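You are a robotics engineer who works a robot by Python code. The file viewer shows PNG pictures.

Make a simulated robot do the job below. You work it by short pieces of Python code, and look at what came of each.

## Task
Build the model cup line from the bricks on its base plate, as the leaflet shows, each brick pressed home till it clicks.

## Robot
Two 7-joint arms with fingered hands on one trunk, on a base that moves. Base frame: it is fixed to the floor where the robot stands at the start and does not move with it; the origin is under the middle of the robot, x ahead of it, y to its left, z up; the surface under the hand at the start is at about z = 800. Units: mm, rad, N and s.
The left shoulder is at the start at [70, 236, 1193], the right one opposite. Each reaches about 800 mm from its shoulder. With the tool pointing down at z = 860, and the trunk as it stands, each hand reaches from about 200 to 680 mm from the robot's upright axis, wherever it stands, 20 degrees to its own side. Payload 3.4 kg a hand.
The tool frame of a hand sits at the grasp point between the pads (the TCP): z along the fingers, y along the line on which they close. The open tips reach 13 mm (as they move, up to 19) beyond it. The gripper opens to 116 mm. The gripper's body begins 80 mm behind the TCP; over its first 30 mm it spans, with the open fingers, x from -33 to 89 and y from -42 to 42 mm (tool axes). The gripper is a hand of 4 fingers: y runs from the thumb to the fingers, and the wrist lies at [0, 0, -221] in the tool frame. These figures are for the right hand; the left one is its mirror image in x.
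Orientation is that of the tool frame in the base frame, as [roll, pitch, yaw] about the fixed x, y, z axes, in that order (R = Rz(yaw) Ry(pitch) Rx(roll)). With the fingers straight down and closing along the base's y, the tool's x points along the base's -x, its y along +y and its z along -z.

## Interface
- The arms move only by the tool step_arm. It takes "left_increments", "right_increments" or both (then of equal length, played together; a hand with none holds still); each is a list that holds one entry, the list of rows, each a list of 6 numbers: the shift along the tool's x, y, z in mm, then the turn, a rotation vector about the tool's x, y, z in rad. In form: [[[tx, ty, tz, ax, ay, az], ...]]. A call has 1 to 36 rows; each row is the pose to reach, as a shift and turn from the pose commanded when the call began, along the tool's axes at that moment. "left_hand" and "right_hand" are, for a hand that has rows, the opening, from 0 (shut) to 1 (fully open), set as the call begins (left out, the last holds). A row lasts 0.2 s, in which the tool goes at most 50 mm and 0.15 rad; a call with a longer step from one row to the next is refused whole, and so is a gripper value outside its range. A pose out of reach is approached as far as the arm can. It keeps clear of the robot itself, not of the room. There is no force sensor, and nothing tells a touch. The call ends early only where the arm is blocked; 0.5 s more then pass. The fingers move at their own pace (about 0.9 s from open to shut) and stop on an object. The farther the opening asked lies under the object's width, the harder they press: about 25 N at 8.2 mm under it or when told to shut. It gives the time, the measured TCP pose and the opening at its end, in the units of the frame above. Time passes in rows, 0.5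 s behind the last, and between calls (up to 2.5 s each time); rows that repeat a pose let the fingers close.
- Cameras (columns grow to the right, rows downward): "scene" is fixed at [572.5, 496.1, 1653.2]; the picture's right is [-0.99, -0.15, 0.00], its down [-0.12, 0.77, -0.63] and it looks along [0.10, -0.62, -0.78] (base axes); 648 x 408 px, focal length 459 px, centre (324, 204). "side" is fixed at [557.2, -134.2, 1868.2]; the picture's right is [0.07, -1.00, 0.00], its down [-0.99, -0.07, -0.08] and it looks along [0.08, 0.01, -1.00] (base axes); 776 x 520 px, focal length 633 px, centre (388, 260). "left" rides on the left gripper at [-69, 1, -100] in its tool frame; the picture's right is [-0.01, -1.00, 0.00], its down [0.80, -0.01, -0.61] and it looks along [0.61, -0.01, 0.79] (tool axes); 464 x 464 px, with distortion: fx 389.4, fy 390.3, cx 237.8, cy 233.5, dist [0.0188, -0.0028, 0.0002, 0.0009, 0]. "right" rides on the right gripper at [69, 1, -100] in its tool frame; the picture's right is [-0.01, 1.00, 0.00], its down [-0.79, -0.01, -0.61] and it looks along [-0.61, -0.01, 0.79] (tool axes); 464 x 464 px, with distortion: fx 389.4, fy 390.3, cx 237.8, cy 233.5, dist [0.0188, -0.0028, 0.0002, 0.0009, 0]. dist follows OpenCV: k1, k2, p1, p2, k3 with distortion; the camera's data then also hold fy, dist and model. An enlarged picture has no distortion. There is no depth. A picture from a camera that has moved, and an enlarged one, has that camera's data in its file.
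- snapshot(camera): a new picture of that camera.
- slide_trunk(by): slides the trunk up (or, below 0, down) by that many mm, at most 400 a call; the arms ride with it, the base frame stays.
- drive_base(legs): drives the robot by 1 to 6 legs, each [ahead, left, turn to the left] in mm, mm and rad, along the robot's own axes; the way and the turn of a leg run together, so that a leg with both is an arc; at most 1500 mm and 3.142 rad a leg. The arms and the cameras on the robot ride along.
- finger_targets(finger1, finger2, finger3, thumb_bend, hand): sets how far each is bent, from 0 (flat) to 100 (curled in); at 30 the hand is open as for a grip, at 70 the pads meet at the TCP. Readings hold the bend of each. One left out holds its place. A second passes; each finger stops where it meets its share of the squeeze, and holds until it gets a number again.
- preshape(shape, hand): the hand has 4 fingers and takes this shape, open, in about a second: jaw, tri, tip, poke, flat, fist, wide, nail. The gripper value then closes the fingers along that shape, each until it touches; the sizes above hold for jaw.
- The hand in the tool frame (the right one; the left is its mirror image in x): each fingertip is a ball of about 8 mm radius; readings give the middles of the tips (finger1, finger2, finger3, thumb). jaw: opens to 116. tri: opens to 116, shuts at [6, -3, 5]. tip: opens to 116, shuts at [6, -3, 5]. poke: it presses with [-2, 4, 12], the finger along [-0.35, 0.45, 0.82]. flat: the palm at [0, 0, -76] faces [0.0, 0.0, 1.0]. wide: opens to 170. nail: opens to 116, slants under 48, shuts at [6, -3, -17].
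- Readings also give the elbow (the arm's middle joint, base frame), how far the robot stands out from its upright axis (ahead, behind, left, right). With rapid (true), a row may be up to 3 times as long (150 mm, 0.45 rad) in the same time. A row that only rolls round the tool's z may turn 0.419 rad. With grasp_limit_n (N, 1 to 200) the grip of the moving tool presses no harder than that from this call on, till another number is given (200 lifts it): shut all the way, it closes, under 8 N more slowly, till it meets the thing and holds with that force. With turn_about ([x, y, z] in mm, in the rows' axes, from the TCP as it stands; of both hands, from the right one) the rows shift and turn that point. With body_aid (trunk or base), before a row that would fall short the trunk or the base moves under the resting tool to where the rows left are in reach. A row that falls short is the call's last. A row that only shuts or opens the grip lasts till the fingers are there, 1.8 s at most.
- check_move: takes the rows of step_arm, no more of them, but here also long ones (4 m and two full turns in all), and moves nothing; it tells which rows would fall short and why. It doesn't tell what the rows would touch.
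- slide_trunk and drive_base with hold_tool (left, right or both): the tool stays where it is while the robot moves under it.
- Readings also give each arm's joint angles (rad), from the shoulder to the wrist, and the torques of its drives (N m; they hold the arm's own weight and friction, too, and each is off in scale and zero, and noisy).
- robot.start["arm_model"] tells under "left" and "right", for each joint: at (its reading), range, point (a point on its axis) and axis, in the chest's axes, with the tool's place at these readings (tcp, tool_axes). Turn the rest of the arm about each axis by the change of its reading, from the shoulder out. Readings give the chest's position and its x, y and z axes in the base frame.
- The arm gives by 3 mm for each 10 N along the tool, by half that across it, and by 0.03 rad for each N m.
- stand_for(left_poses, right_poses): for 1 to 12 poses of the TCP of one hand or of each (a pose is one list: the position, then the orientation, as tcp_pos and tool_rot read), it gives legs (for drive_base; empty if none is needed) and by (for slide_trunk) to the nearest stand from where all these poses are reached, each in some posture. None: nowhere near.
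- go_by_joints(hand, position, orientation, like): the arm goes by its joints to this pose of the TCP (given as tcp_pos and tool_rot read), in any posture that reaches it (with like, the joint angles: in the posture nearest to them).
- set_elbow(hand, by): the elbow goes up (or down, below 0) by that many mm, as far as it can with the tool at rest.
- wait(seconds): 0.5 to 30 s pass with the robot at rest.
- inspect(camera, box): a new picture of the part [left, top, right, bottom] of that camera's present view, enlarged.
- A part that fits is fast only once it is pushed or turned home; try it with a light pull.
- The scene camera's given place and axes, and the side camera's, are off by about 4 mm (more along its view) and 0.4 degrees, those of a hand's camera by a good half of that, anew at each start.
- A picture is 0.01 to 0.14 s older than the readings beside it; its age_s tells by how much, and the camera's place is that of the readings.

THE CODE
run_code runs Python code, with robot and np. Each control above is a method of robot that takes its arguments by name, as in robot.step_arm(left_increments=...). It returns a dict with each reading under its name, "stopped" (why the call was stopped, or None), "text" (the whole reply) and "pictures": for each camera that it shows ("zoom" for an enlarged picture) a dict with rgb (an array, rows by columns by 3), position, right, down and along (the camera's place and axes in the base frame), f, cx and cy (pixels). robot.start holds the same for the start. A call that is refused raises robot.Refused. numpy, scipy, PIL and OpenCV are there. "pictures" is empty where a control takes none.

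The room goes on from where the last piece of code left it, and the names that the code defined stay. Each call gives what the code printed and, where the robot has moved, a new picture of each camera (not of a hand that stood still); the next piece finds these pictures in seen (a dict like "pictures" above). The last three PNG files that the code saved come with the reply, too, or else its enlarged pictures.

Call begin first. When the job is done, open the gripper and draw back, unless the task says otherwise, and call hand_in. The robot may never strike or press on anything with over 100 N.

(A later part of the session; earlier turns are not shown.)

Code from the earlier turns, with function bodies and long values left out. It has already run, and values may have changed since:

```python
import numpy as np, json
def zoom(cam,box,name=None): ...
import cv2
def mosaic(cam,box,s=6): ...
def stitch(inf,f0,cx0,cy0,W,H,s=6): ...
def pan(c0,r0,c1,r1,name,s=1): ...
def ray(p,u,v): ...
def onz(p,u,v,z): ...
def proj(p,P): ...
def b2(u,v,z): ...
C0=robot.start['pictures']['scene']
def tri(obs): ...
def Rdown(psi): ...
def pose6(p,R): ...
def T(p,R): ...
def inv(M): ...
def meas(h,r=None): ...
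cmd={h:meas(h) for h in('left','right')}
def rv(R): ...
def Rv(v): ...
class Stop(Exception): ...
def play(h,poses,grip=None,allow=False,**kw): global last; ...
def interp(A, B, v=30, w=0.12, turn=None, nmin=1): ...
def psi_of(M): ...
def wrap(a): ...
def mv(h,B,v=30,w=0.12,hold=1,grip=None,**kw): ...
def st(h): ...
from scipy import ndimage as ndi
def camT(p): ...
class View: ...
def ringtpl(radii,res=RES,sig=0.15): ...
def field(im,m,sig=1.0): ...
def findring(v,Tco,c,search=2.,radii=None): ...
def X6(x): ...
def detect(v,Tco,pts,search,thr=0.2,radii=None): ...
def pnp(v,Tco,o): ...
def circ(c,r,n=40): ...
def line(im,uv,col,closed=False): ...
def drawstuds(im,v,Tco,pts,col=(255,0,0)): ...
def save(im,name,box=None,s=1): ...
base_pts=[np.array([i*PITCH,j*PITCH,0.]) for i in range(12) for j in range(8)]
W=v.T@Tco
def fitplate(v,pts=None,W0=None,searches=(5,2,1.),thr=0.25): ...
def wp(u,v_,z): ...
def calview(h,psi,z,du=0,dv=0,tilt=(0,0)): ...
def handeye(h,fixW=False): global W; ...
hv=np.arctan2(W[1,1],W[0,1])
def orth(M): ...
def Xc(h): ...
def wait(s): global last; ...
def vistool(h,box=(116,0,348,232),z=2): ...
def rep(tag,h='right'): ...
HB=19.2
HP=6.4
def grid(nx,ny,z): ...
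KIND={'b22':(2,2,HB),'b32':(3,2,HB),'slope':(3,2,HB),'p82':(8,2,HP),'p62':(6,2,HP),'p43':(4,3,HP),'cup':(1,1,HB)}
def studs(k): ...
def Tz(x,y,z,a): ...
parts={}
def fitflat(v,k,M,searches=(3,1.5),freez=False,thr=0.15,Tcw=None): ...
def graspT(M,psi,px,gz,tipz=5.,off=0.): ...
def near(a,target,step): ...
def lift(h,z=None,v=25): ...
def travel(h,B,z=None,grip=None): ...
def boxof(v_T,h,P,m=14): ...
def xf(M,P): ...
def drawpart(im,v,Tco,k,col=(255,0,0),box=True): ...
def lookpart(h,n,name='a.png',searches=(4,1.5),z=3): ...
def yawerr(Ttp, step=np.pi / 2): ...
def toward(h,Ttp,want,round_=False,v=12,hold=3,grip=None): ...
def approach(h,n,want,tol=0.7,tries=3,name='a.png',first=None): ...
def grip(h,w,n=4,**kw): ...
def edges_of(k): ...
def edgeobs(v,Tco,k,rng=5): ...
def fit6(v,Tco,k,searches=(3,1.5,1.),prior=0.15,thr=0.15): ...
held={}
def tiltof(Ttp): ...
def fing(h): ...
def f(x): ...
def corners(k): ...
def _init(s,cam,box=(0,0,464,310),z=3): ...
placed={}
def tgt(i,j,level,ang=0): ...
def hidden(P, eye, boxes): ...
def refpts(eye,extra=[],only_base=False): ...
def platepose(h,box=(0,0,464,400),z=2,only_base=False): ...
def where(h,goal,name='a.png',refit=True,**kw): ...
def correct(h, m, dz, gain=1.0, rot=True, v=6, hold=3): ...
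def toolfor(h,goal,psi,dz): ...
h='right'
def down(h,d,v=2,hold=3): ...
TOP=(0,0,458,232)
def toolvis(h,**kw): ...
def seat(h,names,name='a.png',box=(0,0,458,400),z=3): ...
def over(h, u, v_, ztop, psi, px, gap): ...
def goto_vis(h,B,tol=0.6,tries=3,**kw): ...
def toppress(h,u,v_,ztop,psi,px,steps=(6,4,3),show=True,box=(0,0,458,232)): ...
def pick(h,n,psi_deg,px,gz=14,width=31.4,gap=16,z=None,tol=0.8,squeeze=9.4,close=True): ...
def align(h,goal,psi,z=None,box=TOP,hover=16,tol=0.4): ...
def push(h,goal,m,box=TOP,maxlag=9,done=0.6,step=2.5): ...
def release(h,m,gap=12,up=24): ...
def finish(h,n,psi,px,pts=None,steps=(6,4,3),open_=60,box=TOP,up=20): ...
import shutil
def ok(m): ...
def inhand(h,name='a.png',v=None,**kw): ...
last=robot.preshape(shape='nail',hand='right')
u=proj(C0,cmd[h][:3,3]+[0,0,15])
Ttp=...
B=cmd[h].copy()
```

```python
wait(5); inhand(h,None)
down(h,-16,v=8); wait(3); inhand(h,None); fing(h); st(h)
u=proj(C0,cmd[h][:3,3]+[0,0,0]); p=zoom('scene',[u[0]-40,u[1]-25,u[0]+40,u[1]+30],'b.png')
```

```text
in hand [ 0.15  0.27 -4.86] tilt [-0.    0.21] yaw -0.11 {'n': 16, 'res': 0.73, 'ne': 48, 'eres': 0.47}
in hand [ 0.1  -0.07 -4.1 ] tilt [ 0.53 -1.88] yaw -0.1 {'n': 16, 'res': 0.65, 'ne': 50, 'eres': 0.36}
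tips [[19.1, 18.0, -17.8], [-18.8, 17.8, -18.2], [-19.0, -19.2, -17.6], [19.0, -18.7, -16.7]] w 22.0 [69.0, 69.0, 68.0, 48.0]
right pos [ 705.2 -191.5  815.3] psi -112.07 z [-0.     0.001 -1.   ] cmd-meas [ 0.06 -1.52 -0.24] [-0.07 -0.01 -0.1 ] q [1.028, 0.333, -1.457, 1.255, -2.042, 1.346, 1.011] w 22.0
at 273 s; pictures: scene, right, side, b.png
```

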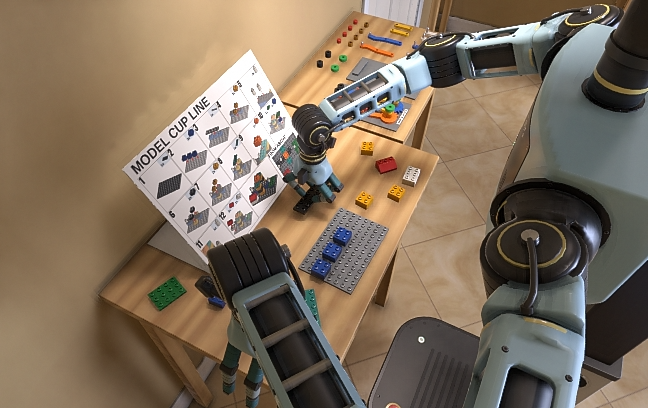

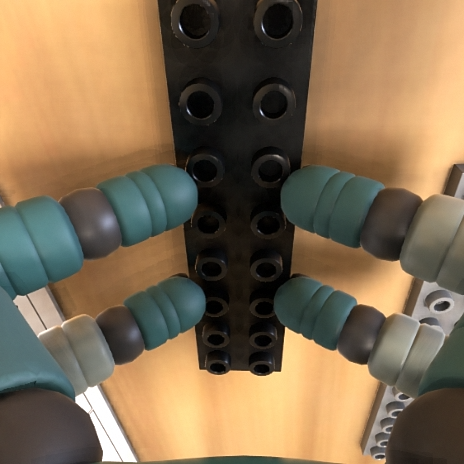

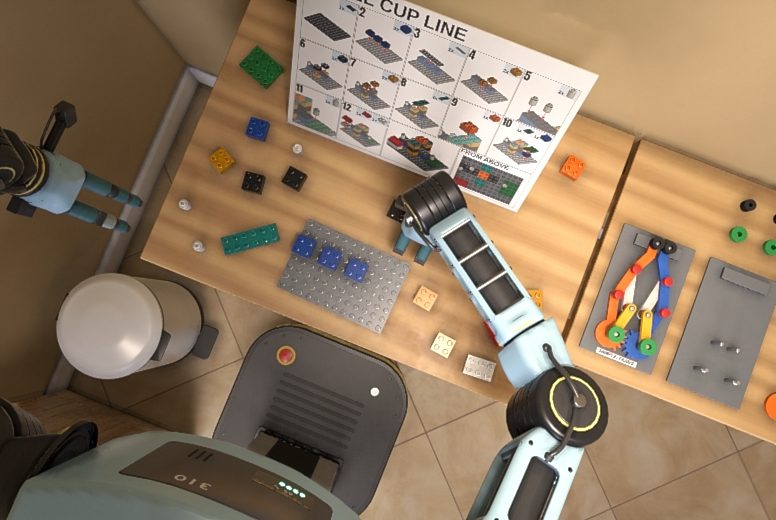

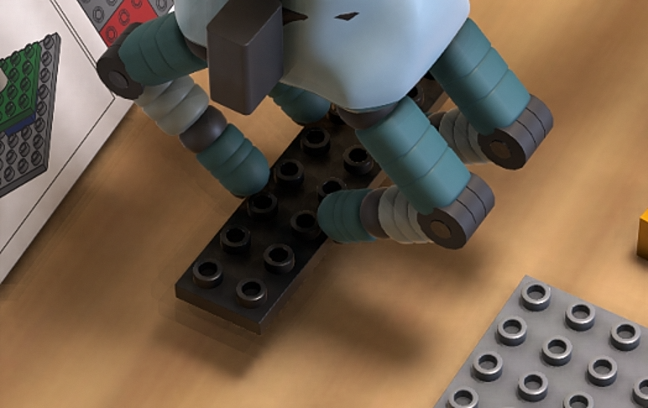

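```python
wait(3); inhand(h,None)
goal=tgt(3.5,4.5,HB)
B=toolfor(h,goal,hv-np.pi/2,14); print(B[:3,3])
lift(h,B[2,3],v=8); inhand(h,None)
mv(h,B,v=15,hold=3)
m=where(h,goal,box=(0,0,458,400))
```

```text
in hand [ 0.15 -0.01 -4.28] tilt [ 0.04 -0.51] yaw -0.17 {'n': 16, 'res': 0.59, 'ne': 50, 'eres': 0.39}
[637.443 -41.663 834.766]
in hand [ 0.18 -0.01 -4.32] tilt [-0.   -0.33] yaw -0.17 {'n': 16, 'res': 0.64, 'ne': 47, 'eres': 0.34}
in hand [ 0.13 -0.04 -4.29] tilt [0.08 0.04] yaw -0.18 {'n': 16, 'res': 0.5, 'ne': 49, 'eres': 0.56}
  off uvz [ 2.15  1.56 14.68] rot [ 0.57  0.12 -0.27] refs 20 0.11 vis-cmd [ 0.66 -2.56  0.67]
at 280 s; pictures: scene, right, side, a.png
```

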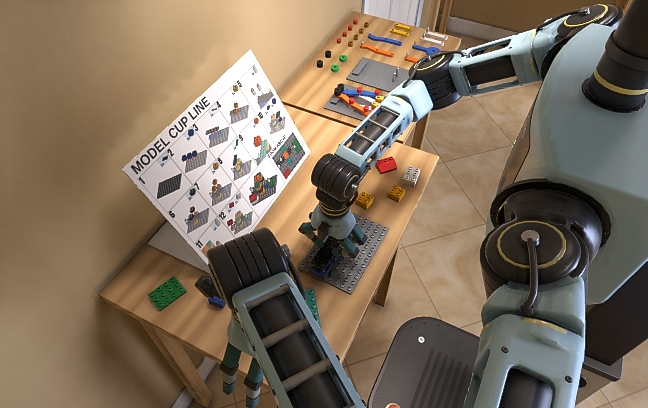

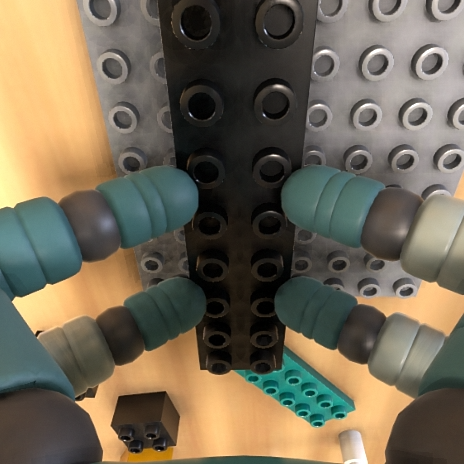

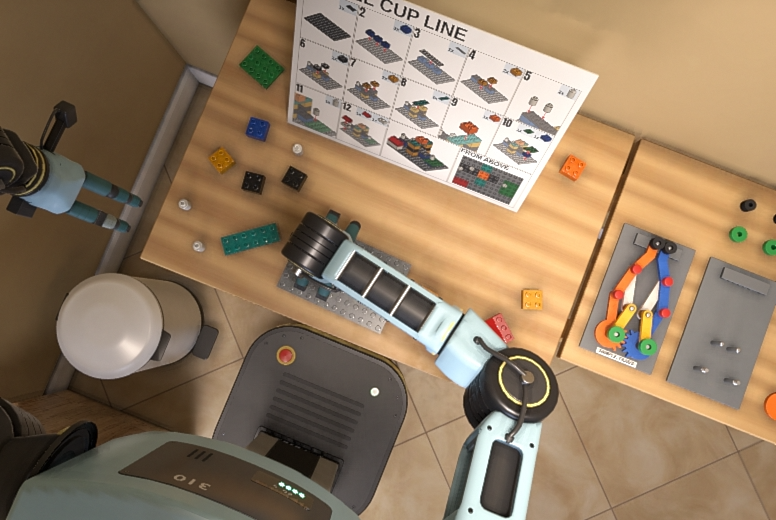

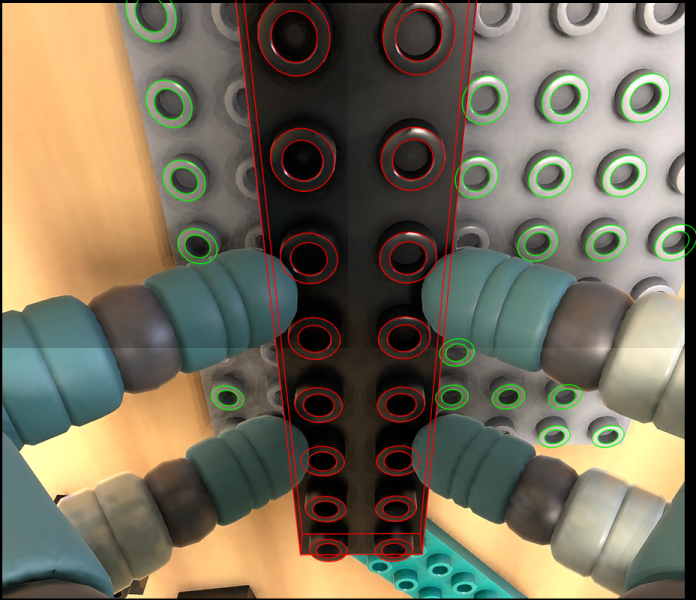

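```python
FULL=(0,0,458,400)
def fine(h,goal,m,box=TOP,tol=0.4,refit=False,hz=5.2,n=7):
    for k in range(n):
        if k and np.abs(m['e'][:2]).max()<tol and m['e'][2]<hz+1 and abs(m['er'][2])<0.006: break
        correct(h,m,hz,gain=0.7 if np.abs(m['e'][:2]).max()<1.2 else 0.85); m=where(h,goal,box=box,name=None,refit=refit)
    return m
correct(h,m,8); m=where(h,goal,box=FULL,name=None)
m=fine(h,goal,m,box=FULL,hz=5.6)
m=push(h,goal,m,box=FULL,maxlag=2.5,step=1.5); inhand(h)
```

```text
in hand [ 0.13 -0.05 -4.3 ] tilt [0.08 0.07] yaw -0.18 {'n': 16, 'res': 0.47, 'ne': 48, 'eres': 0.52}
  off uvz [-0.21 -1.35  8.6 ] rot [ 0.11 -0.14  0.33] refs 18 0.11 vis-cmd [-0.52 -1.9   1.25]
  off uvz [0.06 0.43 5.54] rot [-0.25  0.2  -0.17] refs 18 0.16 vis-cmd [ 0.02 -2.19  1.19]
  off uvz [-0.07 -0.42  4.29] rot [ 0.23 -0.01  0.23] refs 19 0.19 vis-cmd [-0.45 -1.92 -0.11]
  off uvz [-0.2  -0.11  6.1 ] rot [-0.09 -0.14 -0.22] refs 19 0.13 vis-cmd [-0.39 -1.77  0.38]
in hand [ 0.08  0.   -4.35] tilt [0.32 0.33] yaw -0.23 {'n': 16, 'res': 0.39, 'ne': 48, 'eres': 0.59}
  off uvz [-0.14 -0.02  3.61] rot [0.17 0.12 0.  ] refs 18 0.10 vis-cmd [-0.29 -1.91  1.34]
in hand [ 0.09 -0.09 -4.45] tilt [0.3 0.3] yaw -0.22 {'n': 16, 'res': 0.4, 'ne': 48, 'eres': 0.53}
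  off uvz [-0.14 -0.01  3.46] rot [0.21 0.13 0.  ] refs 18 0.11 vis-cmd [-0.36 -1.87  2.59]
in hand [ 0.13 -0.04 -4.67] tilt [0.28 0.26] yaw -0.24 {'n': 16, 'res': 0.39, 'ne': 48, 'eres': 0.56}
  off uvz [-0.15  0.02  3.33] rot [0.15 0.1  0.01] refs 21 0.15 vis-cmd [-0.27 -1.85  3.73]
in hand [ 0.13 -0.04 -4.67] tilt [0.29 0.26] yaw -0.24 {'n': 16, 'res': 0.45, 'ne': 47, 'eres': 0.58}
at 287 s; pictures: scene, right, side, a.png
```

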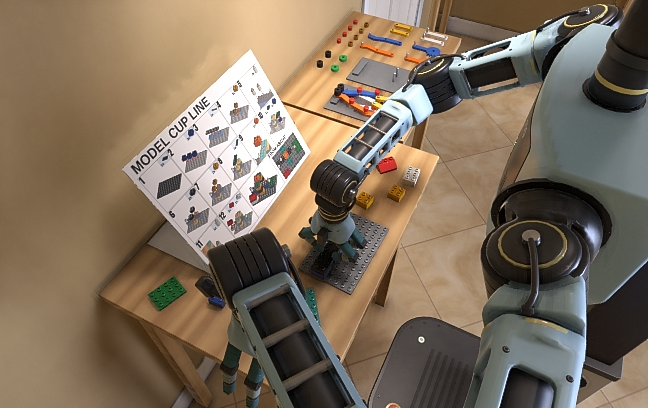

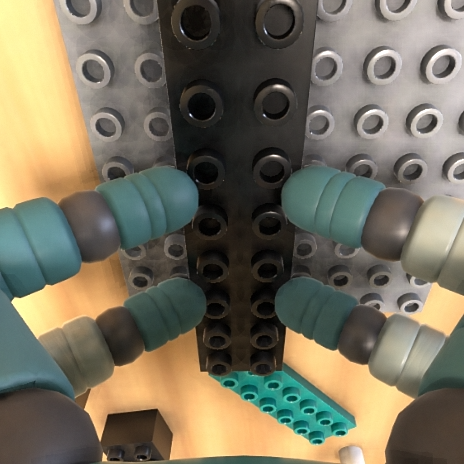

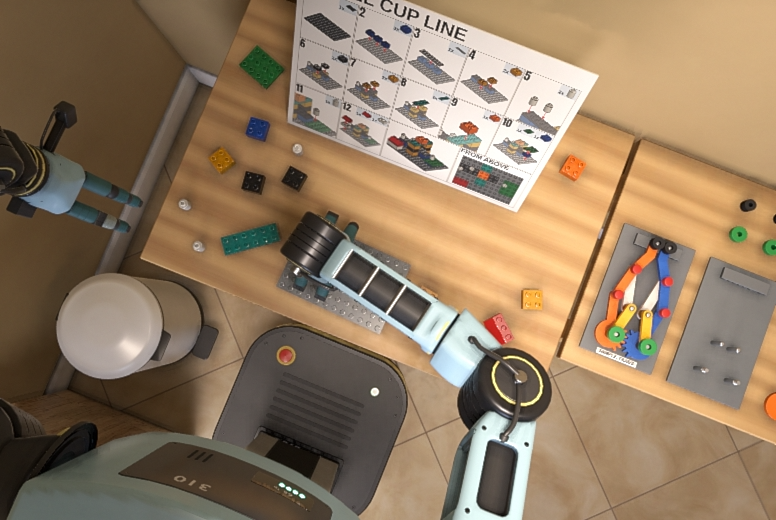

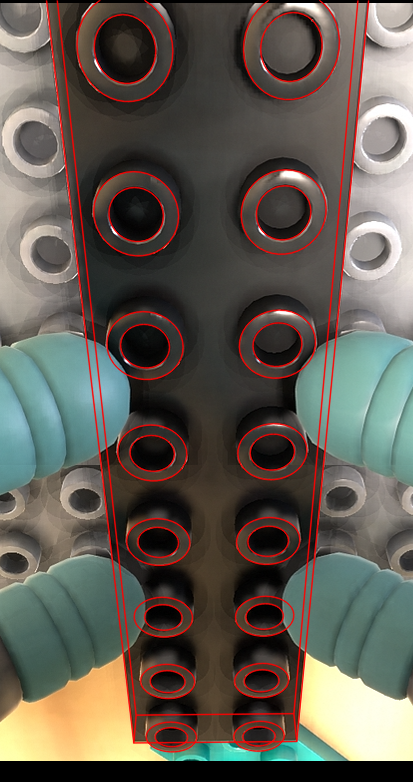

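```python
release(h,m,gap=13,up=36)
last=robot.preshape(shape='jaw',hand=h); grip(h,70,2,grasp_limit_n=200)
def seat(h,names,name='a.png',box=(0,0,458,400),z=None,dz=0):
    vp=platepose(h,box=box,only_base=True); out={}; ims=[]
    for n in names:
        k=parts[n]['k']; G=placed[n]
        bx=boxof(inv(vp.Tco),h,xf(G,corners(k)),10); size=max(bx[2]-bx[0],bx[3]-bx[1])
        v=View(h,bx,z or (5 if size<90 else 3 if size<155 else 2))
        Tco,info=fit6(v,vp.Tco@T([0,0,dz],np.eye(3))@G,k,searches=(3,1.5,1.)); Q=inv(vp.Tco)@Tco
        e=Q[:3,3]-G[:3,3]; er=np.degrees(rv(Q[:3,:3]@G[:3,:3].T))
        cz=(xf(Q,corners(k)[:4])-xf(G,corners(k)[:4]))[:,2]
        print('  seat',n,'off',e.round(2),'rot',er.round(2),'corners',cz.round(2),info,'refs',len(vp.o)); out[n]=(e,er,cz)
        im=v.im.copy(); drawpart(im,v,vp.Tco@G,k); b=(np.array(bx)*v.f/389.4).clip(0).astype(int); ims.append(im[b[1]:b[3],b[0]:b[2]])
    if name:
        Hh=max(i.shape[0] for i in ims); save(np.hstack([np.pad(i,((0,Hh-i.shape[0]),(0,4),(0,0))) for i in ims]),name)
    return out
out=seat(h,['blkP'],dz=3.5)
```

```text
seat blkP off [-0.08  0.01  3.35] rot [-0.01  0.07  0.01] corners [3.44 3.27 3.27 3.43] {'n': 14, 'res': 0.38, 'ne': 65, 'eres': 0.4} refs 36
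at 294 s; pictures: scene, right, side, a.png
```

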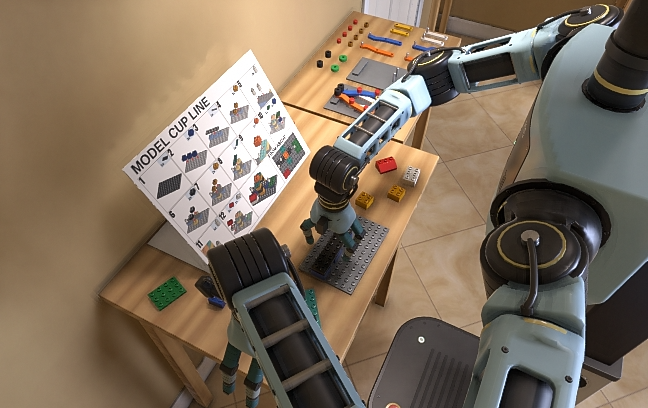

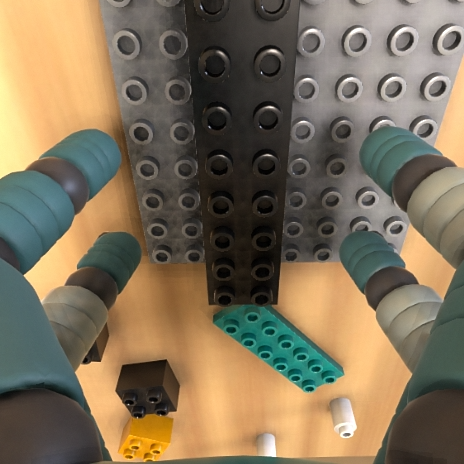

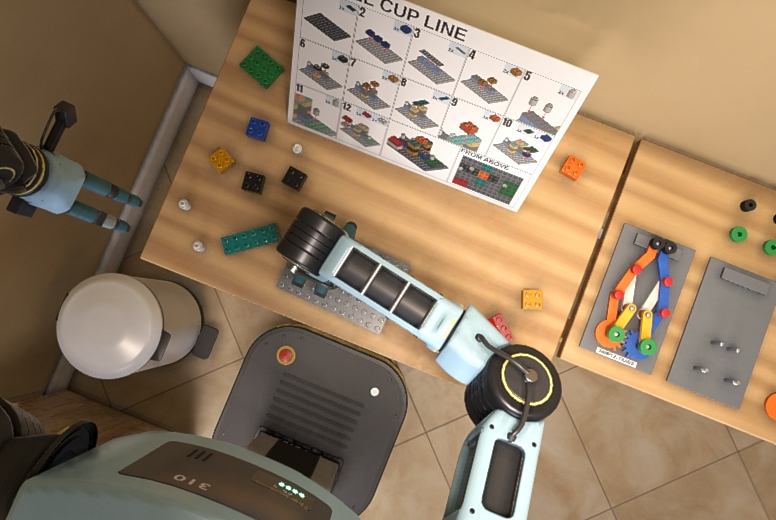

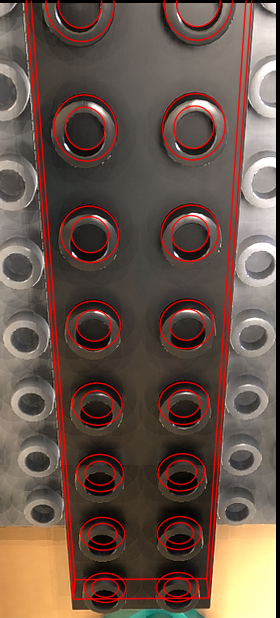

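```python
def toolvis(h,**kw):
    kw.setdefault('only_base',True)
    v=platepose(h,**kw); Tt=W@inv(v.Tco)@inv(Xc(h)); return Tt,v
grip(h,0,5)
B=toppress(h,56,72,HB+HP+3.35,hv-np.pi/2,0,steps=(6,4,3,3,3),box=FULL)
print(last['right_joint torques'])
down(h,-26,v=5,hold=1); grip(h,70,4)
out=seat(h,['blkP'],dz=1.5)
```

```text
press: tcp [-1.38  0.55  0.51] lag 7.37 tips [[19.0, 6.1, 3.8], [19.2, -3.0, 4.3]]
  press: tcp [-2.44  1.08 -1.51] lag 9.36 tips [[19.0, 6.1, 3.8], [18.6, -4.5, 3.2]]
  press: tcp [-2.44  1.09 -1.64] lag 12.23 tips [[19.0, 6.1, 3.8], [18.6, -4.5, 3.2]]
  press: tcp [-2.6   1.14 -1.93] lag 14.93 tips [[19.5, 4.5, 3.8], [18.6, -4.5, 3.2]]
  press: tcp [-2.85  1.25 -2.2 ] lag 17.66 tips [[19.5, 4.5, 3.8], [18.6, -4.5, 3.2]]
[-2.49, 2.64, -4.79, -3.2, -0.7, -1.64, 0.17]
  seat blkP off [-0.12  0.16  1.7 ] rot [6.55 0.12 0.  ] corners [ 0.04 -0.23  3.35  3.62] {'n': 14, 'res': 0.38, 'ne': 64, 'eres': 0.4} refs 37
at 308 s; pictures: scene, side, a.png
```

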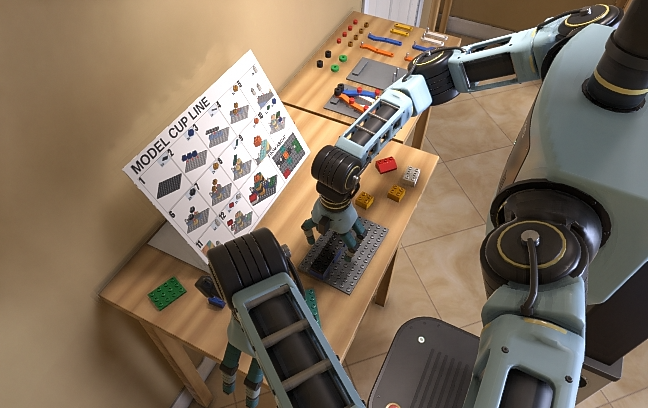

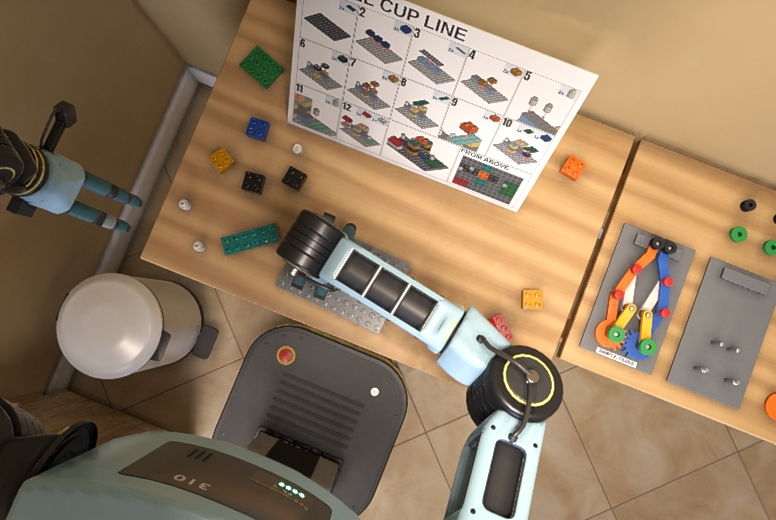

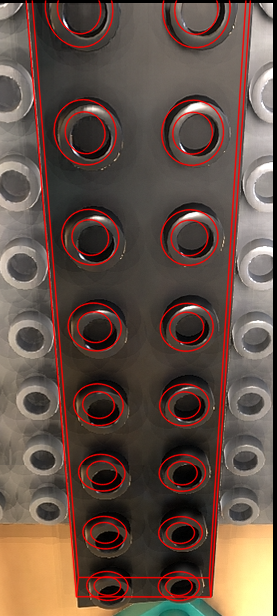

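```python
grip(h,0,5)
B=toppress(h,56,80,HB+HP+2.8,hv-np.pi/2,0,steps=(6,4,3,3),box=FULL)
down(h,-24,v=5,hold=1); grip(h,70,4)
out=seat(h,['blkP'],dz=0.8)
```

```text
press: tcp [ 0.34  0.18 -0.98] lag 6.54 tips [[18.2, 6.7, 4.5], [18.7, -4.7, 3.9]]
  press: tcp [ 0.81  0.22 -3.43] lag 8.09 tips [[19.4, 5.4, 4.3], [18.7, -4.7, 3.9]]
  press: tcp [ 0.86  0.23 -3.67] lag 10.85 tips [[19.4, 5.4, 4.3], [18.7, -4.7, 3.9]]
  press: tcp [ 0.9   0.4  -4.13] lag 13.39 tips [[19.4, 5.4, 4.3], [18.7, -4.7, 3.9]]
  seat blkP off [-0.01  0.07  0.64] rot [ 0.01 -0.63 -0.01] corners [-0.06  1.34  1.35 -0.06] {'n': 14, 'res': 0.27, 'ne': 63, 'eres': 0.39} refs 34
at 324 s; pictures: scene, right, side, a.png
```

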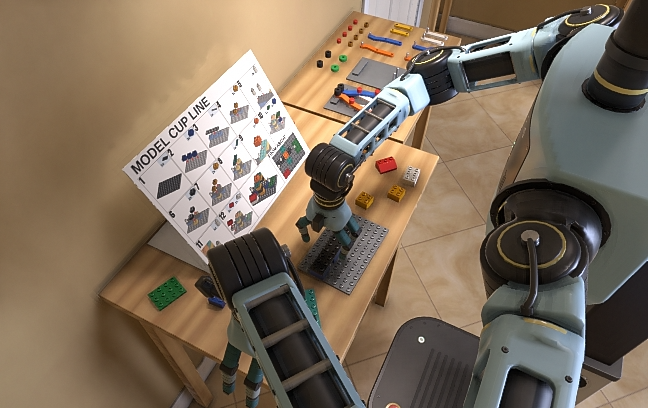

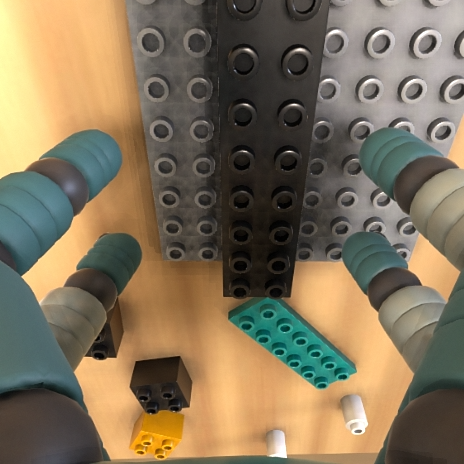

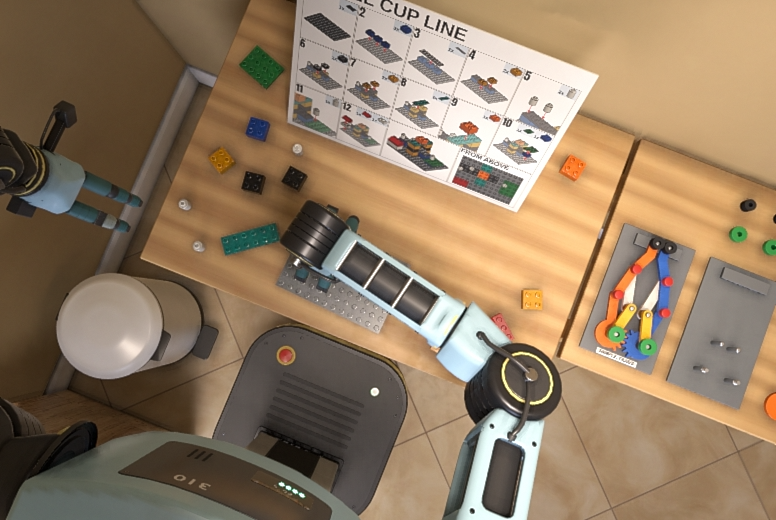

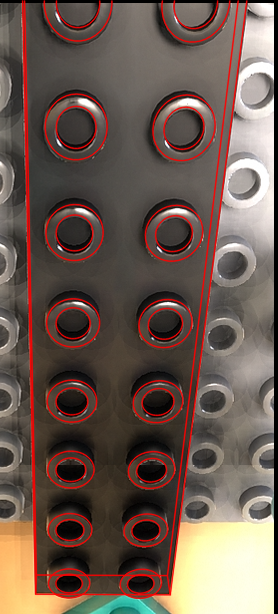

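```python
grip(h,0,5)
B=toppress(h,104,72.5,HB+HP+1.2,hv-np.pi/2,-19,steps=(6,4,3),box=FULL); down(h,-22,v=5,hold=1)
B=toppress(h,8,72.5,HB+HP,hv-np.pi/2,19,steps=(6,4),box=FULL); down(h,-22,v=5,hold=1)
mv(h,over(h,68,72,HB+HP,hv-np.pi/2,0,14),grip=0.7,hold=4)
out=seat(h,['blkP'])
```

```text
press: tcp [-0.14 -0.05 -0.11] lag 6.33 tips [[-18.5, 4.6, 3.9], [-19.1, -4.7, 4.0]]
  press: tcp [-0.64  0.57 -1.5 ] lag 8.94 tips [[-18.5, 4.2, 3.6], [-19.1, -4.7, 4.0]]
  press: tcp [-0.24  0.7  -2.29] lag 11.15 tips [[-18.5, 4.2, 3.6], [-19.1, -4.7, 4.0]]
  press: tcp [-0.2   0.31 -0.22] lag 6.32 tips [[18.7, 6.6, 2.8], [18.9, -2.8, 4.4]]
  press: tcp [-0.72  0.58 -0.85] lag 9.69 tips [[19.6, 5.5, 3.7], [18.9, -2.8, 4.4]]
  seat blkP off [-0.08  0.03 -0.03] rot [0.25 0.07 0.02] corners [-0.02 -0.17 -0.03  0.11] {'n': 16, 'res': 0.31, 'ne': 78, 'eres': 0.49} refs 45
at 347 s; pictures: scene, right, side, a.png
```

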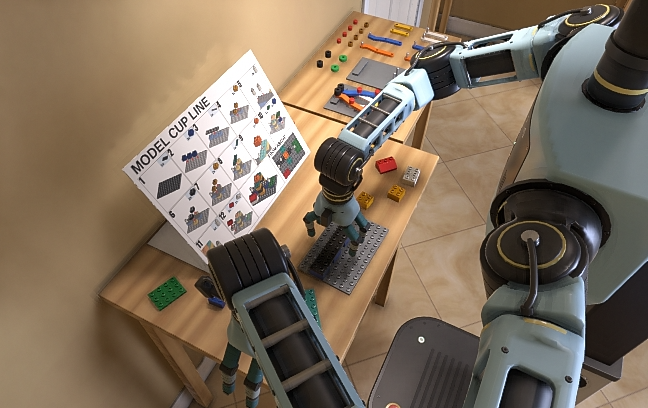

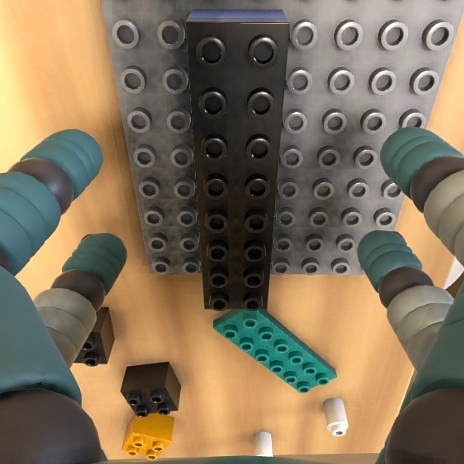

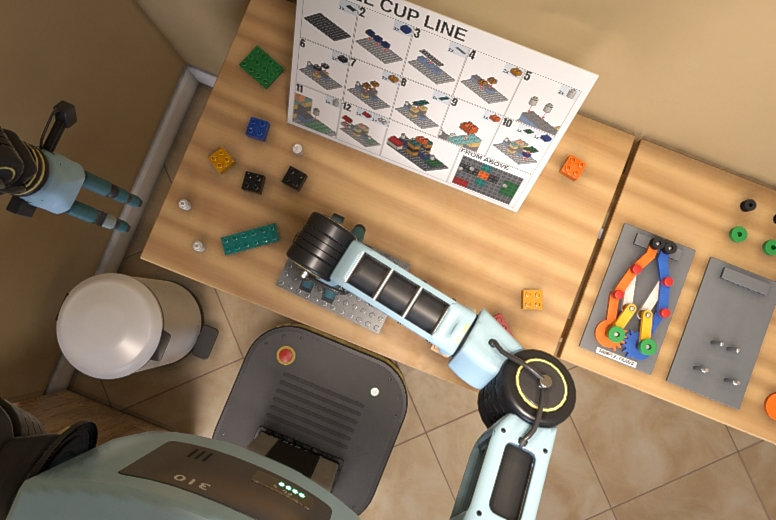

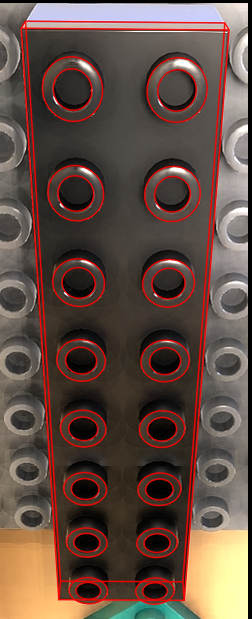

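```python
pick(h,'yelB',-26,19,gz=15,gap=14,z=880); st(h)
```

```text
yelB in tool [19.64  0.63 47.72] world [ 582.8 -203.1  799.6] yaw -115.94 n 4 res 0.29 dz 0.12
yelB in tool [18.9  -0.74 26.33] world [ 582.8 -203.4  799.9] yaw -115.88 n 4 res 0.41 dz 0.49
yelB in tool [18.86 -0.6  20.4 ] world [ 582.7 -202.8  799.6] yaw -115.8 n 4 res 0.36 dz 0.12
tips [[18.8, 22.6, 4.8], [-18.9, 12.0, 1.9], [-19.5, -10.8, 2.0], [19.2, -20.5, 5.2]] w 24.4 [61.0, 68.0, 69.0, 61.0]
in hand [18.84  0.67 19.88] tilt [-0.04 -0.08] yaw -0.02 {'n': 4, 'res': 0.61, 'ne': 39, 'eres': 0.22}
right pos [ 564.2 -196.5  845. ] psi -26.01 z [ 0.001  0.004 -1.   ] cmd-meas [ 1.76  1.46 -0.6 ] [-0.21  0.04 -0.06] q [1.108, 0.742, -1.686, 1.984, -2.068, 1.328, -0.11] w 24.4
at 359 s; pictures: scene, right, side, a.png
```

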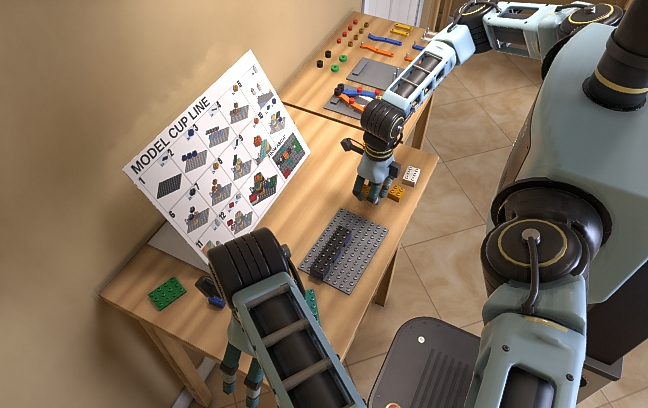

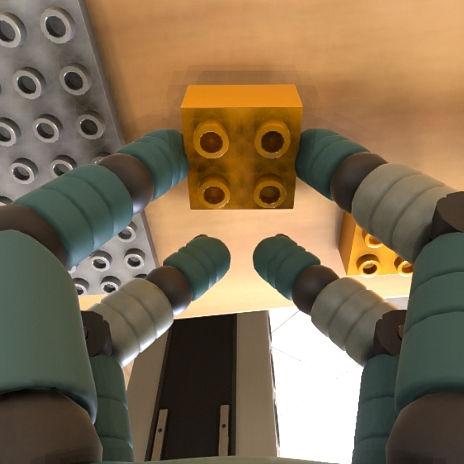

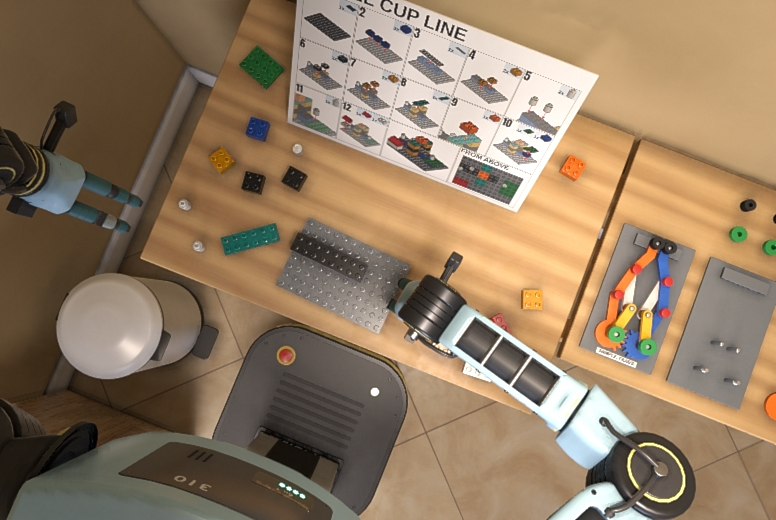

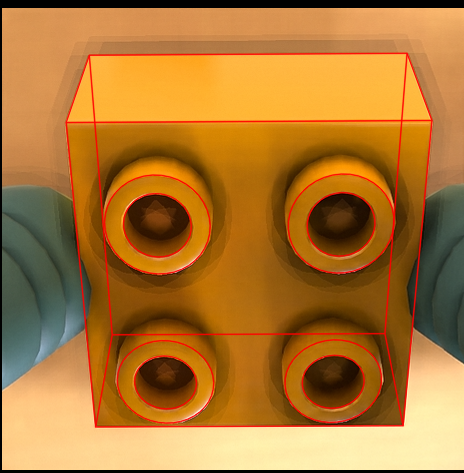

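```python
def align(h,goal,psi,z=None,box=FULL,hover=16,tol=0.4,side=(0,0),hz=5.4):
    g2=T([side[0],side[1],0],np.eye(3))@goal
    travel(h,toolfor(h,g2,psi,hover),z=z)
    m=where(h,g2,box=box,name=None); correct(h,m,7.5); m=where(h,goal,box=box,name='a.png',refit=False)
    return fine(h,goal,m,box=box,tol=tol,hz=hz)
goal=tgt(4.5,2.5,0)
m=align(h,goal,hv,z=875,side=(0,-3.5),hover=33)
shutil.copy('a.png','b.png')
m=push(h,goal,m,box=FULL,done=1.2); inhand(h)
```

```text
in hand [18.92  0.66 19.76] tilt [-0.08  0.08] yaw -0.1 {'n': 4, 'res': 0.66, 'ne': 40, 'eres': 0.32}
  off uvz [ 2.5  -1.17 33.72] rot [0.09 0.26 0.83] refs 28 0.20 vis-cmd [-2.18 -2.17  0.59]
  off uvz [ 1.54 -3.81  7.45] rot [0.01 0.24 0.3 ] refs 16 0.13 vis-cmd [-3.12 -3.63  0.55]
  off uvz [-0.79 -0.68  4.83] rot [ 0.08 -0.27 -0.23] refs 14 0.10 vis-cmd [-2.84 -2.45 -0.03]
  off uvz [0.36 0.23 6.07] rot [ 0.02 -0.21 -0.22] refs 14 0.08 vis-cmd [-2.58 -3.04  0.62]
in hand [18.69  0.64 19.48] tilt [ 0.28 -0.27] yaw -0.27 {'n': 4, 'res': 0.47, 'ne': 29, 'eres': 0.8}
  off uvz [ 0.08 -0.12  3.22] rot [-0.59 -0.2   0.03] refs 15 0.12 vis-cmd [-2.58 -2.92  1.04]
in hand [18.34  0.91 19.04] tilt [ 0.94 -0.38] yaw -0.26 {'n': 4, 'res': 0.22, 'ne': 30, 'eres': 1.23}
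  off uvz [-0.03 -0.36  2.63] rot [-1.08 -0.33 -0.07] refs 15 0.13 vis-cmd [-2.38 -2.55  2.46]
in hand [18.48  0.93 18.23] tilt [ 0.61 -0.37] yaw -0.27 {'n': 4, 'res': 0.31, 'ne': 28, 'eres': 1.31}
  off uvz [-0.06 -0.4   2.23] rot [-0.55 -0.26 -0.07] refs 14 0.12 vis-cmd [-2.6  -2.43  3.68]
in hand [18.39  0.95 17.74] tilt [ 1.35 -0.92] yaw -0.33 {'n': 4, 'res': 0.5, 'ne': 25, 'eres': 0.72}
  off uvz [ 0.09 -0.05  0.42] rot [-1.35 -0.77  0.03] refs 16 0.16 vis-cmd [-2.23 -2.75  3.89]
in hand [18.35  0.82 17.78] tilt [ 1.39 -0.62] yaw -0.25 {'n': 4, 'res': 0.5, 'ne': 29, 'eres': 0.93}
at 372 s; pictures: scene, right, side, b.png, a.png
```

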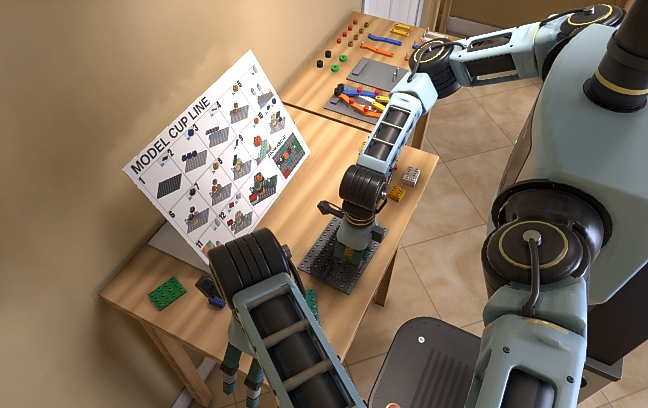

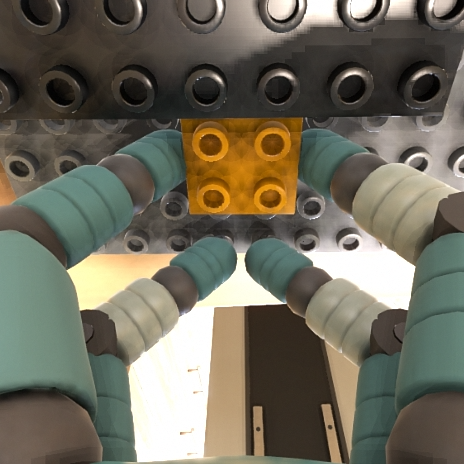

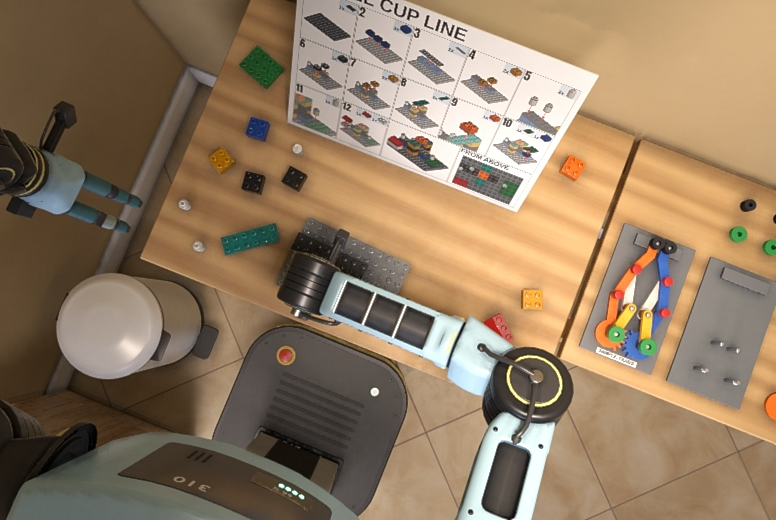

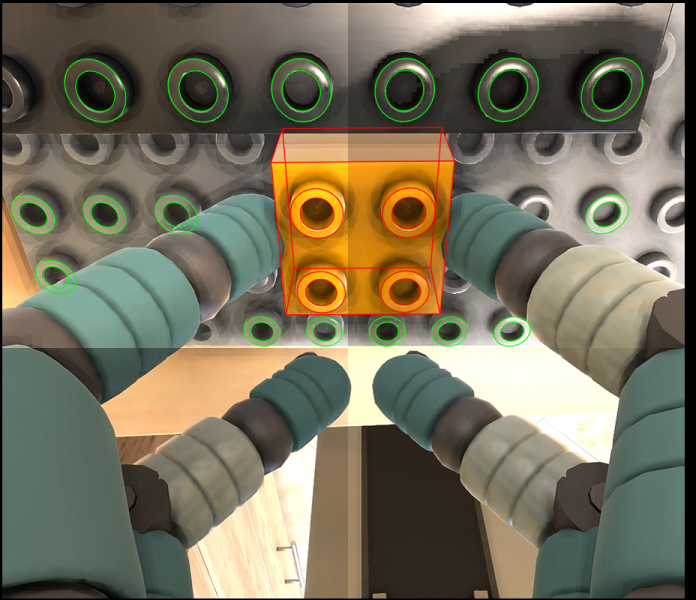

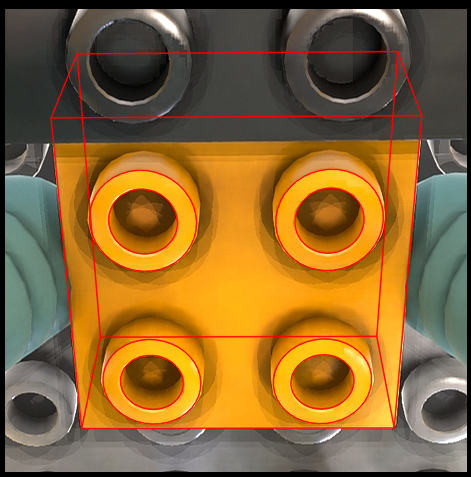

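```python
home=set(['blueC','blueD','blueB','blkP'])
def refpts(eye,extra=[],only_base=False):
    boxes=[(M,parts[n]['k']) for n,M in placed.items()]+extra
    pts=list(base_pts)
    if not only_base:
        for n,M in placed.items():
            if n in home: pts+=list(xf(M,studs(parts[n]['k'])))
    return [p for p in pts if not hidden(p,eye,boxes)]
def toolvis(h,**kw):
    v=platepose(h,**kw); Tt=W@inv(v.Tco)@inv(Xc(h)); return Tt,v
def edgeobs(v,Tco,k,rng=5):
    if not hasattr(v,'L'): v.L=ndi.gaussian_filter(np.log(v.im.astype(np.float32)+12),(0.8,0.8,0))
    cam=inv(Tco)[:3,3]; out=[]
    occ=getattr(v,'occ',None)
    for A,B,Ns in edges_of(k):
        mid=(A+B)/2; d=(cam-mid)/np.linalg.norm(cam-mid)
        if max(np.dot(d,n) for n in Ns)<0.15: continue
        L=np.linalg.norm(B-A); m=max(2,int(L/4))
        for t in (np.arange(m)+.5)/m:
            P=A+(B-A)*t
            if occ and occ(xf(Tco,P)): continue
            u=v.p(Tco,P); tn=v.p(Tco,P+(B-A)/L*0.1)-u; tn/=np.linalg.norm(tn); nn=np.array([-tn[1],tn[0]])
            s=np.arange(-rng-1,rng+1.01,0.5); q=u+s[:,None,None]*nn+np.arange(-4,5,2)[None,:,None]*tn
            if q.min()<0 or q[...,0].max()>v.im.shape[1]-1 or q[...,1].max()>v.im.shape[0]-1: continue
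            if not v.mask[q[...,1].astype(int),q[...,0].astype(int)].all(): continue
            pr=cv2.remap(v.L,q[...,0].astype(np.float32),q[...,1].astype(np.float32),cv2.INTER_LINEAR).mean(1)
            g=np.linalg.norm(pr[2:]-pr[:-2],axis=1); s=s[1:-1]; i=g.argmax()
            if g[i]<0.04 or i==0 or i==len(g)-1: continue
            w=np.clip(g-0.4*g[i],0,None)*(abs(s-s[i])<=2.5)
            out.append((P,u+nn*(w@s/w.sum()),nn))
    return out
def occluder(Tcw,skip):
    I=inv(Tcw); eye=I[:3,3]
    def f(Pc):
        P=xf(I,Pc); P=P+(eye-P)/np.linalg.norm(eye-P)*1.0
        for n,M in placed.items():
            if n==skip: continue
            nx,ny,H=KIND[parts[n]['k']]; J=inv(M); a=xf(J,P); d=xf(J,eye)-a
            lo=np.array([-nx*8,-ny*8,0.]); hi=np.array([nx*8,ny*8,H+0.])
            with np.errstate(divide='ignore',invalid='ignore'): t0=(lo-a)/d; t1=(hi-a)/d
            tn=np.minimum(t0,t1).max(); tf=np.maximum(t0,t1).min()
            if tn<tf and tf>0 and tn<1: return True
        return False
    return f
def seat(h,names,name='a.png',box=(0,0,458,400),z=None,dz=0,only_base=False):
    vp=platepose(h,box=box,only_base=only_base); out={}; ims=[]
    for n in names:
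        k=parts[n]['k']; G=placed[n]
        bx=boxof(inv(vp.Tco),h,xf(G,corners(k)),10); size=max(bx[2]-bx[0],bx[3]-bx[1])
        v=View(h,bx,z or (5 if size<90 else 3 if size<155 else 2)); v.occ=occluder(vp.Tco,n)
        Tco,info=fit6(v,vp.Tco@T([0,0,dz],np.eye(3))@G,k,searches=(3,1.5,1.)); Q=inv(vp.Tco)@Tco
        e=Q[:3,3]-G[:3,3]; er=np.degrees(rv(Q[:3,:3]@G[:3,:3].T))
        cz=(xf(Q,corners(k)[:4])-xf(G,corners(k)[:4]))[:,2]
        # height of each stud, taking it to stand on its grid place
        hs=[]
        for P,U,sc in detect(v,Tco,studs(k),1.,0.15):
            Pw=xf(G,P); zz=np.linspace(-2,5,701); d=np.linalg.norm(v.p(vp.Tco,Pw+zz[:,None]*[0,0,1])-U,axis=1); hs.append(zz[d.argmin()])
        print('  seat',n,'off',e.round(2),'rot',er.round(2),'corners',cz.round(2),'studs',np.round(hs,2),info,'refs',len(vp.o)); out[n]=(e,er,cz,np.array(hs))
        im=v.im.copy(); drawpart(im,v,vp.Tco@G,k); b=(np.array(bx)*v.f/389.4).clip(0).astype(int); ims.append(im[b[1]:b[3],b[0]:b[2]])
    if name:
        Hh=max(i.shape[0] for i in ims); save(np.hstack([np.pad(i,((0,Hh-i.shape[0]),(0,4),(0,0))) for i in ims]),name)
    return out
def inhand(h,name='a.png',v=None,**kw):
    H=held[h]; k=parts[H['n']]['k']
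    bx=boxof(Xc(h),h,xf(H['T'],corners(k)),10)
    size=max(bx[2]-bx[0],bx[3]-bx[1])
    v=v or View(h,bx,5 if size<90 else 3 if size<155 else 2); v.occ=occluder(inv(v.T)@W,None)
    Tco,info=fit6(v,inv(Xc(h))@H['T'],k,**kw); H['T']=Xc(h)@Tco
    print('in hand',H['T'][:3,3].round(2),'tilt',tiltof(H['T']),'yaw',np.degrees(yawerr(H['T'])).round(2),info)
    if name:
        im=v.im.copy(); drawpart(im,v,Tco,k); save(im,name,np.array(bx)*v.f/389.4+[-20,-20,20,20])
    return v
release(h,m); out=finish(h,'yelB',hv,19,box=FULL); st(h)
```

```text
press: tcp [ 0.21  2.39 -1.04] lag 5.44 tips [[18.9, 5.0, 2.7], [17.5, -4.7, 1.9]]
  press: tcp [ 0.38  2.79 -1.56] lag 8.93 tips [[18.9, 5.0, 2.7], [17.5, -4.7, 1.9]]
  press: tcp [ 0.47  2.88 -1.87] lag 11.61 tips [[18.9, 5.0, 2.7], [17.5, -4.7, 1.9]]
  seat yelB off [0.09 0.09 0.02] rot [ 0.4  -0.15  0.09] corners [-0.13 -0.05  0.17  0.09] studs [0.11 0.28 0.25 0.24] {'n': 4, 'res': 0.87, 'ne': 20, 'eres': 0.57} refs 26
right pos [586.5 -34.3 849.1] psi -20.63 z [ 0.     0.004 -1.   ] cmd-meas [ 0.32  0.15 -0.53] [-0.21  0.02 -0.01] q [1.107, 0.197, -1.707, 1.724, -2.063, 1.429, 0.066] w 59.9
at 389 s; pictures: scene, right, side, a.png
```

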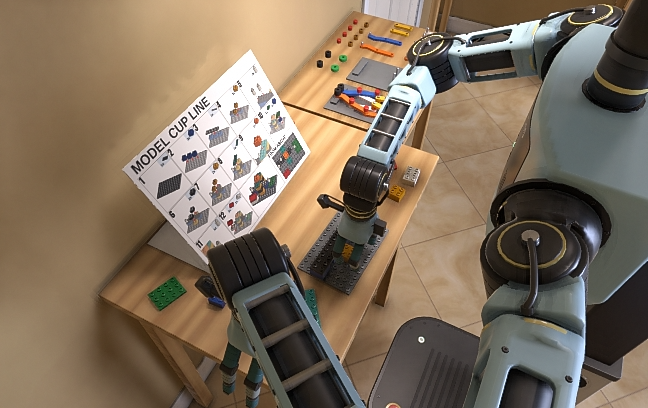

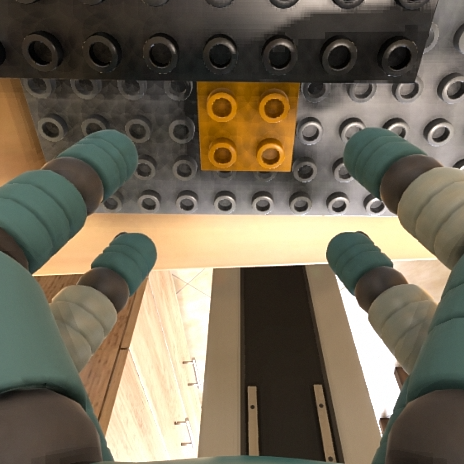

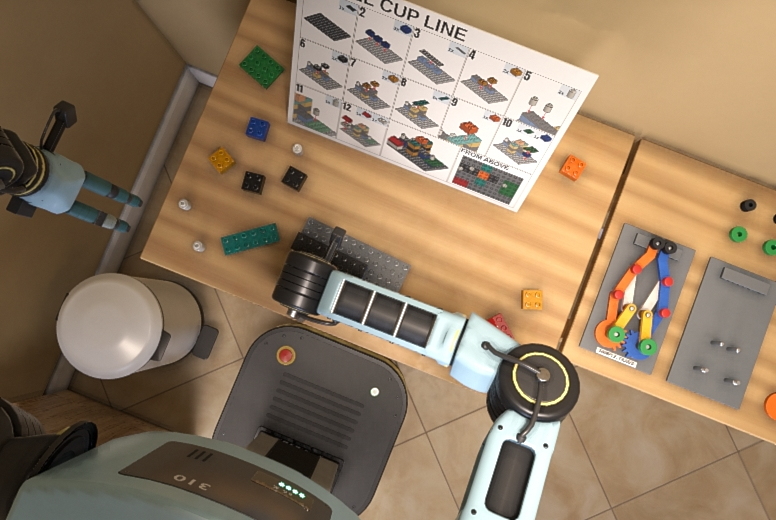

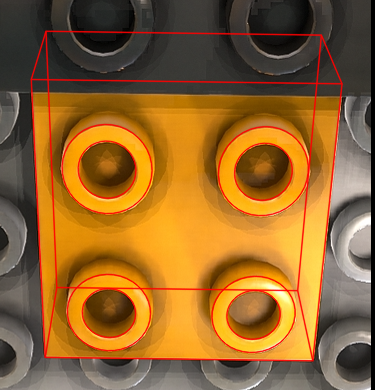

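```python
def sideview(h,names,ztop,u=None,v_=None,psi=None,back=15,**kw):
    c=np.mean([placed[n][:2,3] for n in names],0); psi=hv-np.pi/2 if psi is None else psi
    sx=1 if h=='right' else -1
    B=over(h,c[0] if u is None else u,c[1] if v_ is None else v_,ztop,psi,-back*sx,10)
    travel(h,B,z=B[2,3]+5,grip=0.8); return seat(h,names,**kw)
out=sideview(h,['yelB'],HB+HP)
shutil.copy('a.png','b.png')
home.add('yelB')
pick(h,'yelC',-24,-19,gz=15,gap=14,z=880); st(h)
```

```text
seat yelB off [-0.22  0.04 -0.34] rot [ 0.27 -0.1   0.01] corners [-0.44 -0.38 -0.23 -0.29] studs [ 0.03  0.06 -0.02  0.03] {'n': 4, 'res': 0.39, 'ne': 40, 'eres': 0.38} refs 52
yelC in tool [-18.22  -0.51  48.52] world [ 508.8 -236.9  799.6] yaw -114.39 n 4 res 0.18 dz 0.13
yelC in tool [-18.66   1.09  26.33] world [ 507.8 -237.5  799.1] yaw -114.28 n 4 res 0.12 dz -0.35
yelC in tool [-18.98   0.06  19.91] world [ 508.4 -236.9  799.4] yaw -114.35 n 4 res 0.15 dz -0.03
tips [[18.5, 19.2, 5.5], [-18.5, 21.3, 4.1], [-18.5, -20.6, 4.8], [17.7, -19.4, 4.3]] w 21.7 [63.0, 61.0, 61.0, 63.0]
in hand [-19.04   0.33  19.61] tilt [-0.33 -0.17] yaw 0.15 {'n': 4, 'res': 0.14, 'ne': 41, 'eres': 0.33}
right pos [ 525.7 -246.8  843.9] psi -24.01 z [ 0.     0.005 -1.   ] cmd-meas [ 0.79  1.07 -0.31] [-0.29  0.   -0.2 ] q [1.037, 0.976, -1.648, 2.122, -2.112, 1.297, -0.237] w 21.7
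at 406 s; pictures: scene, right, side, b.png, a.png
```

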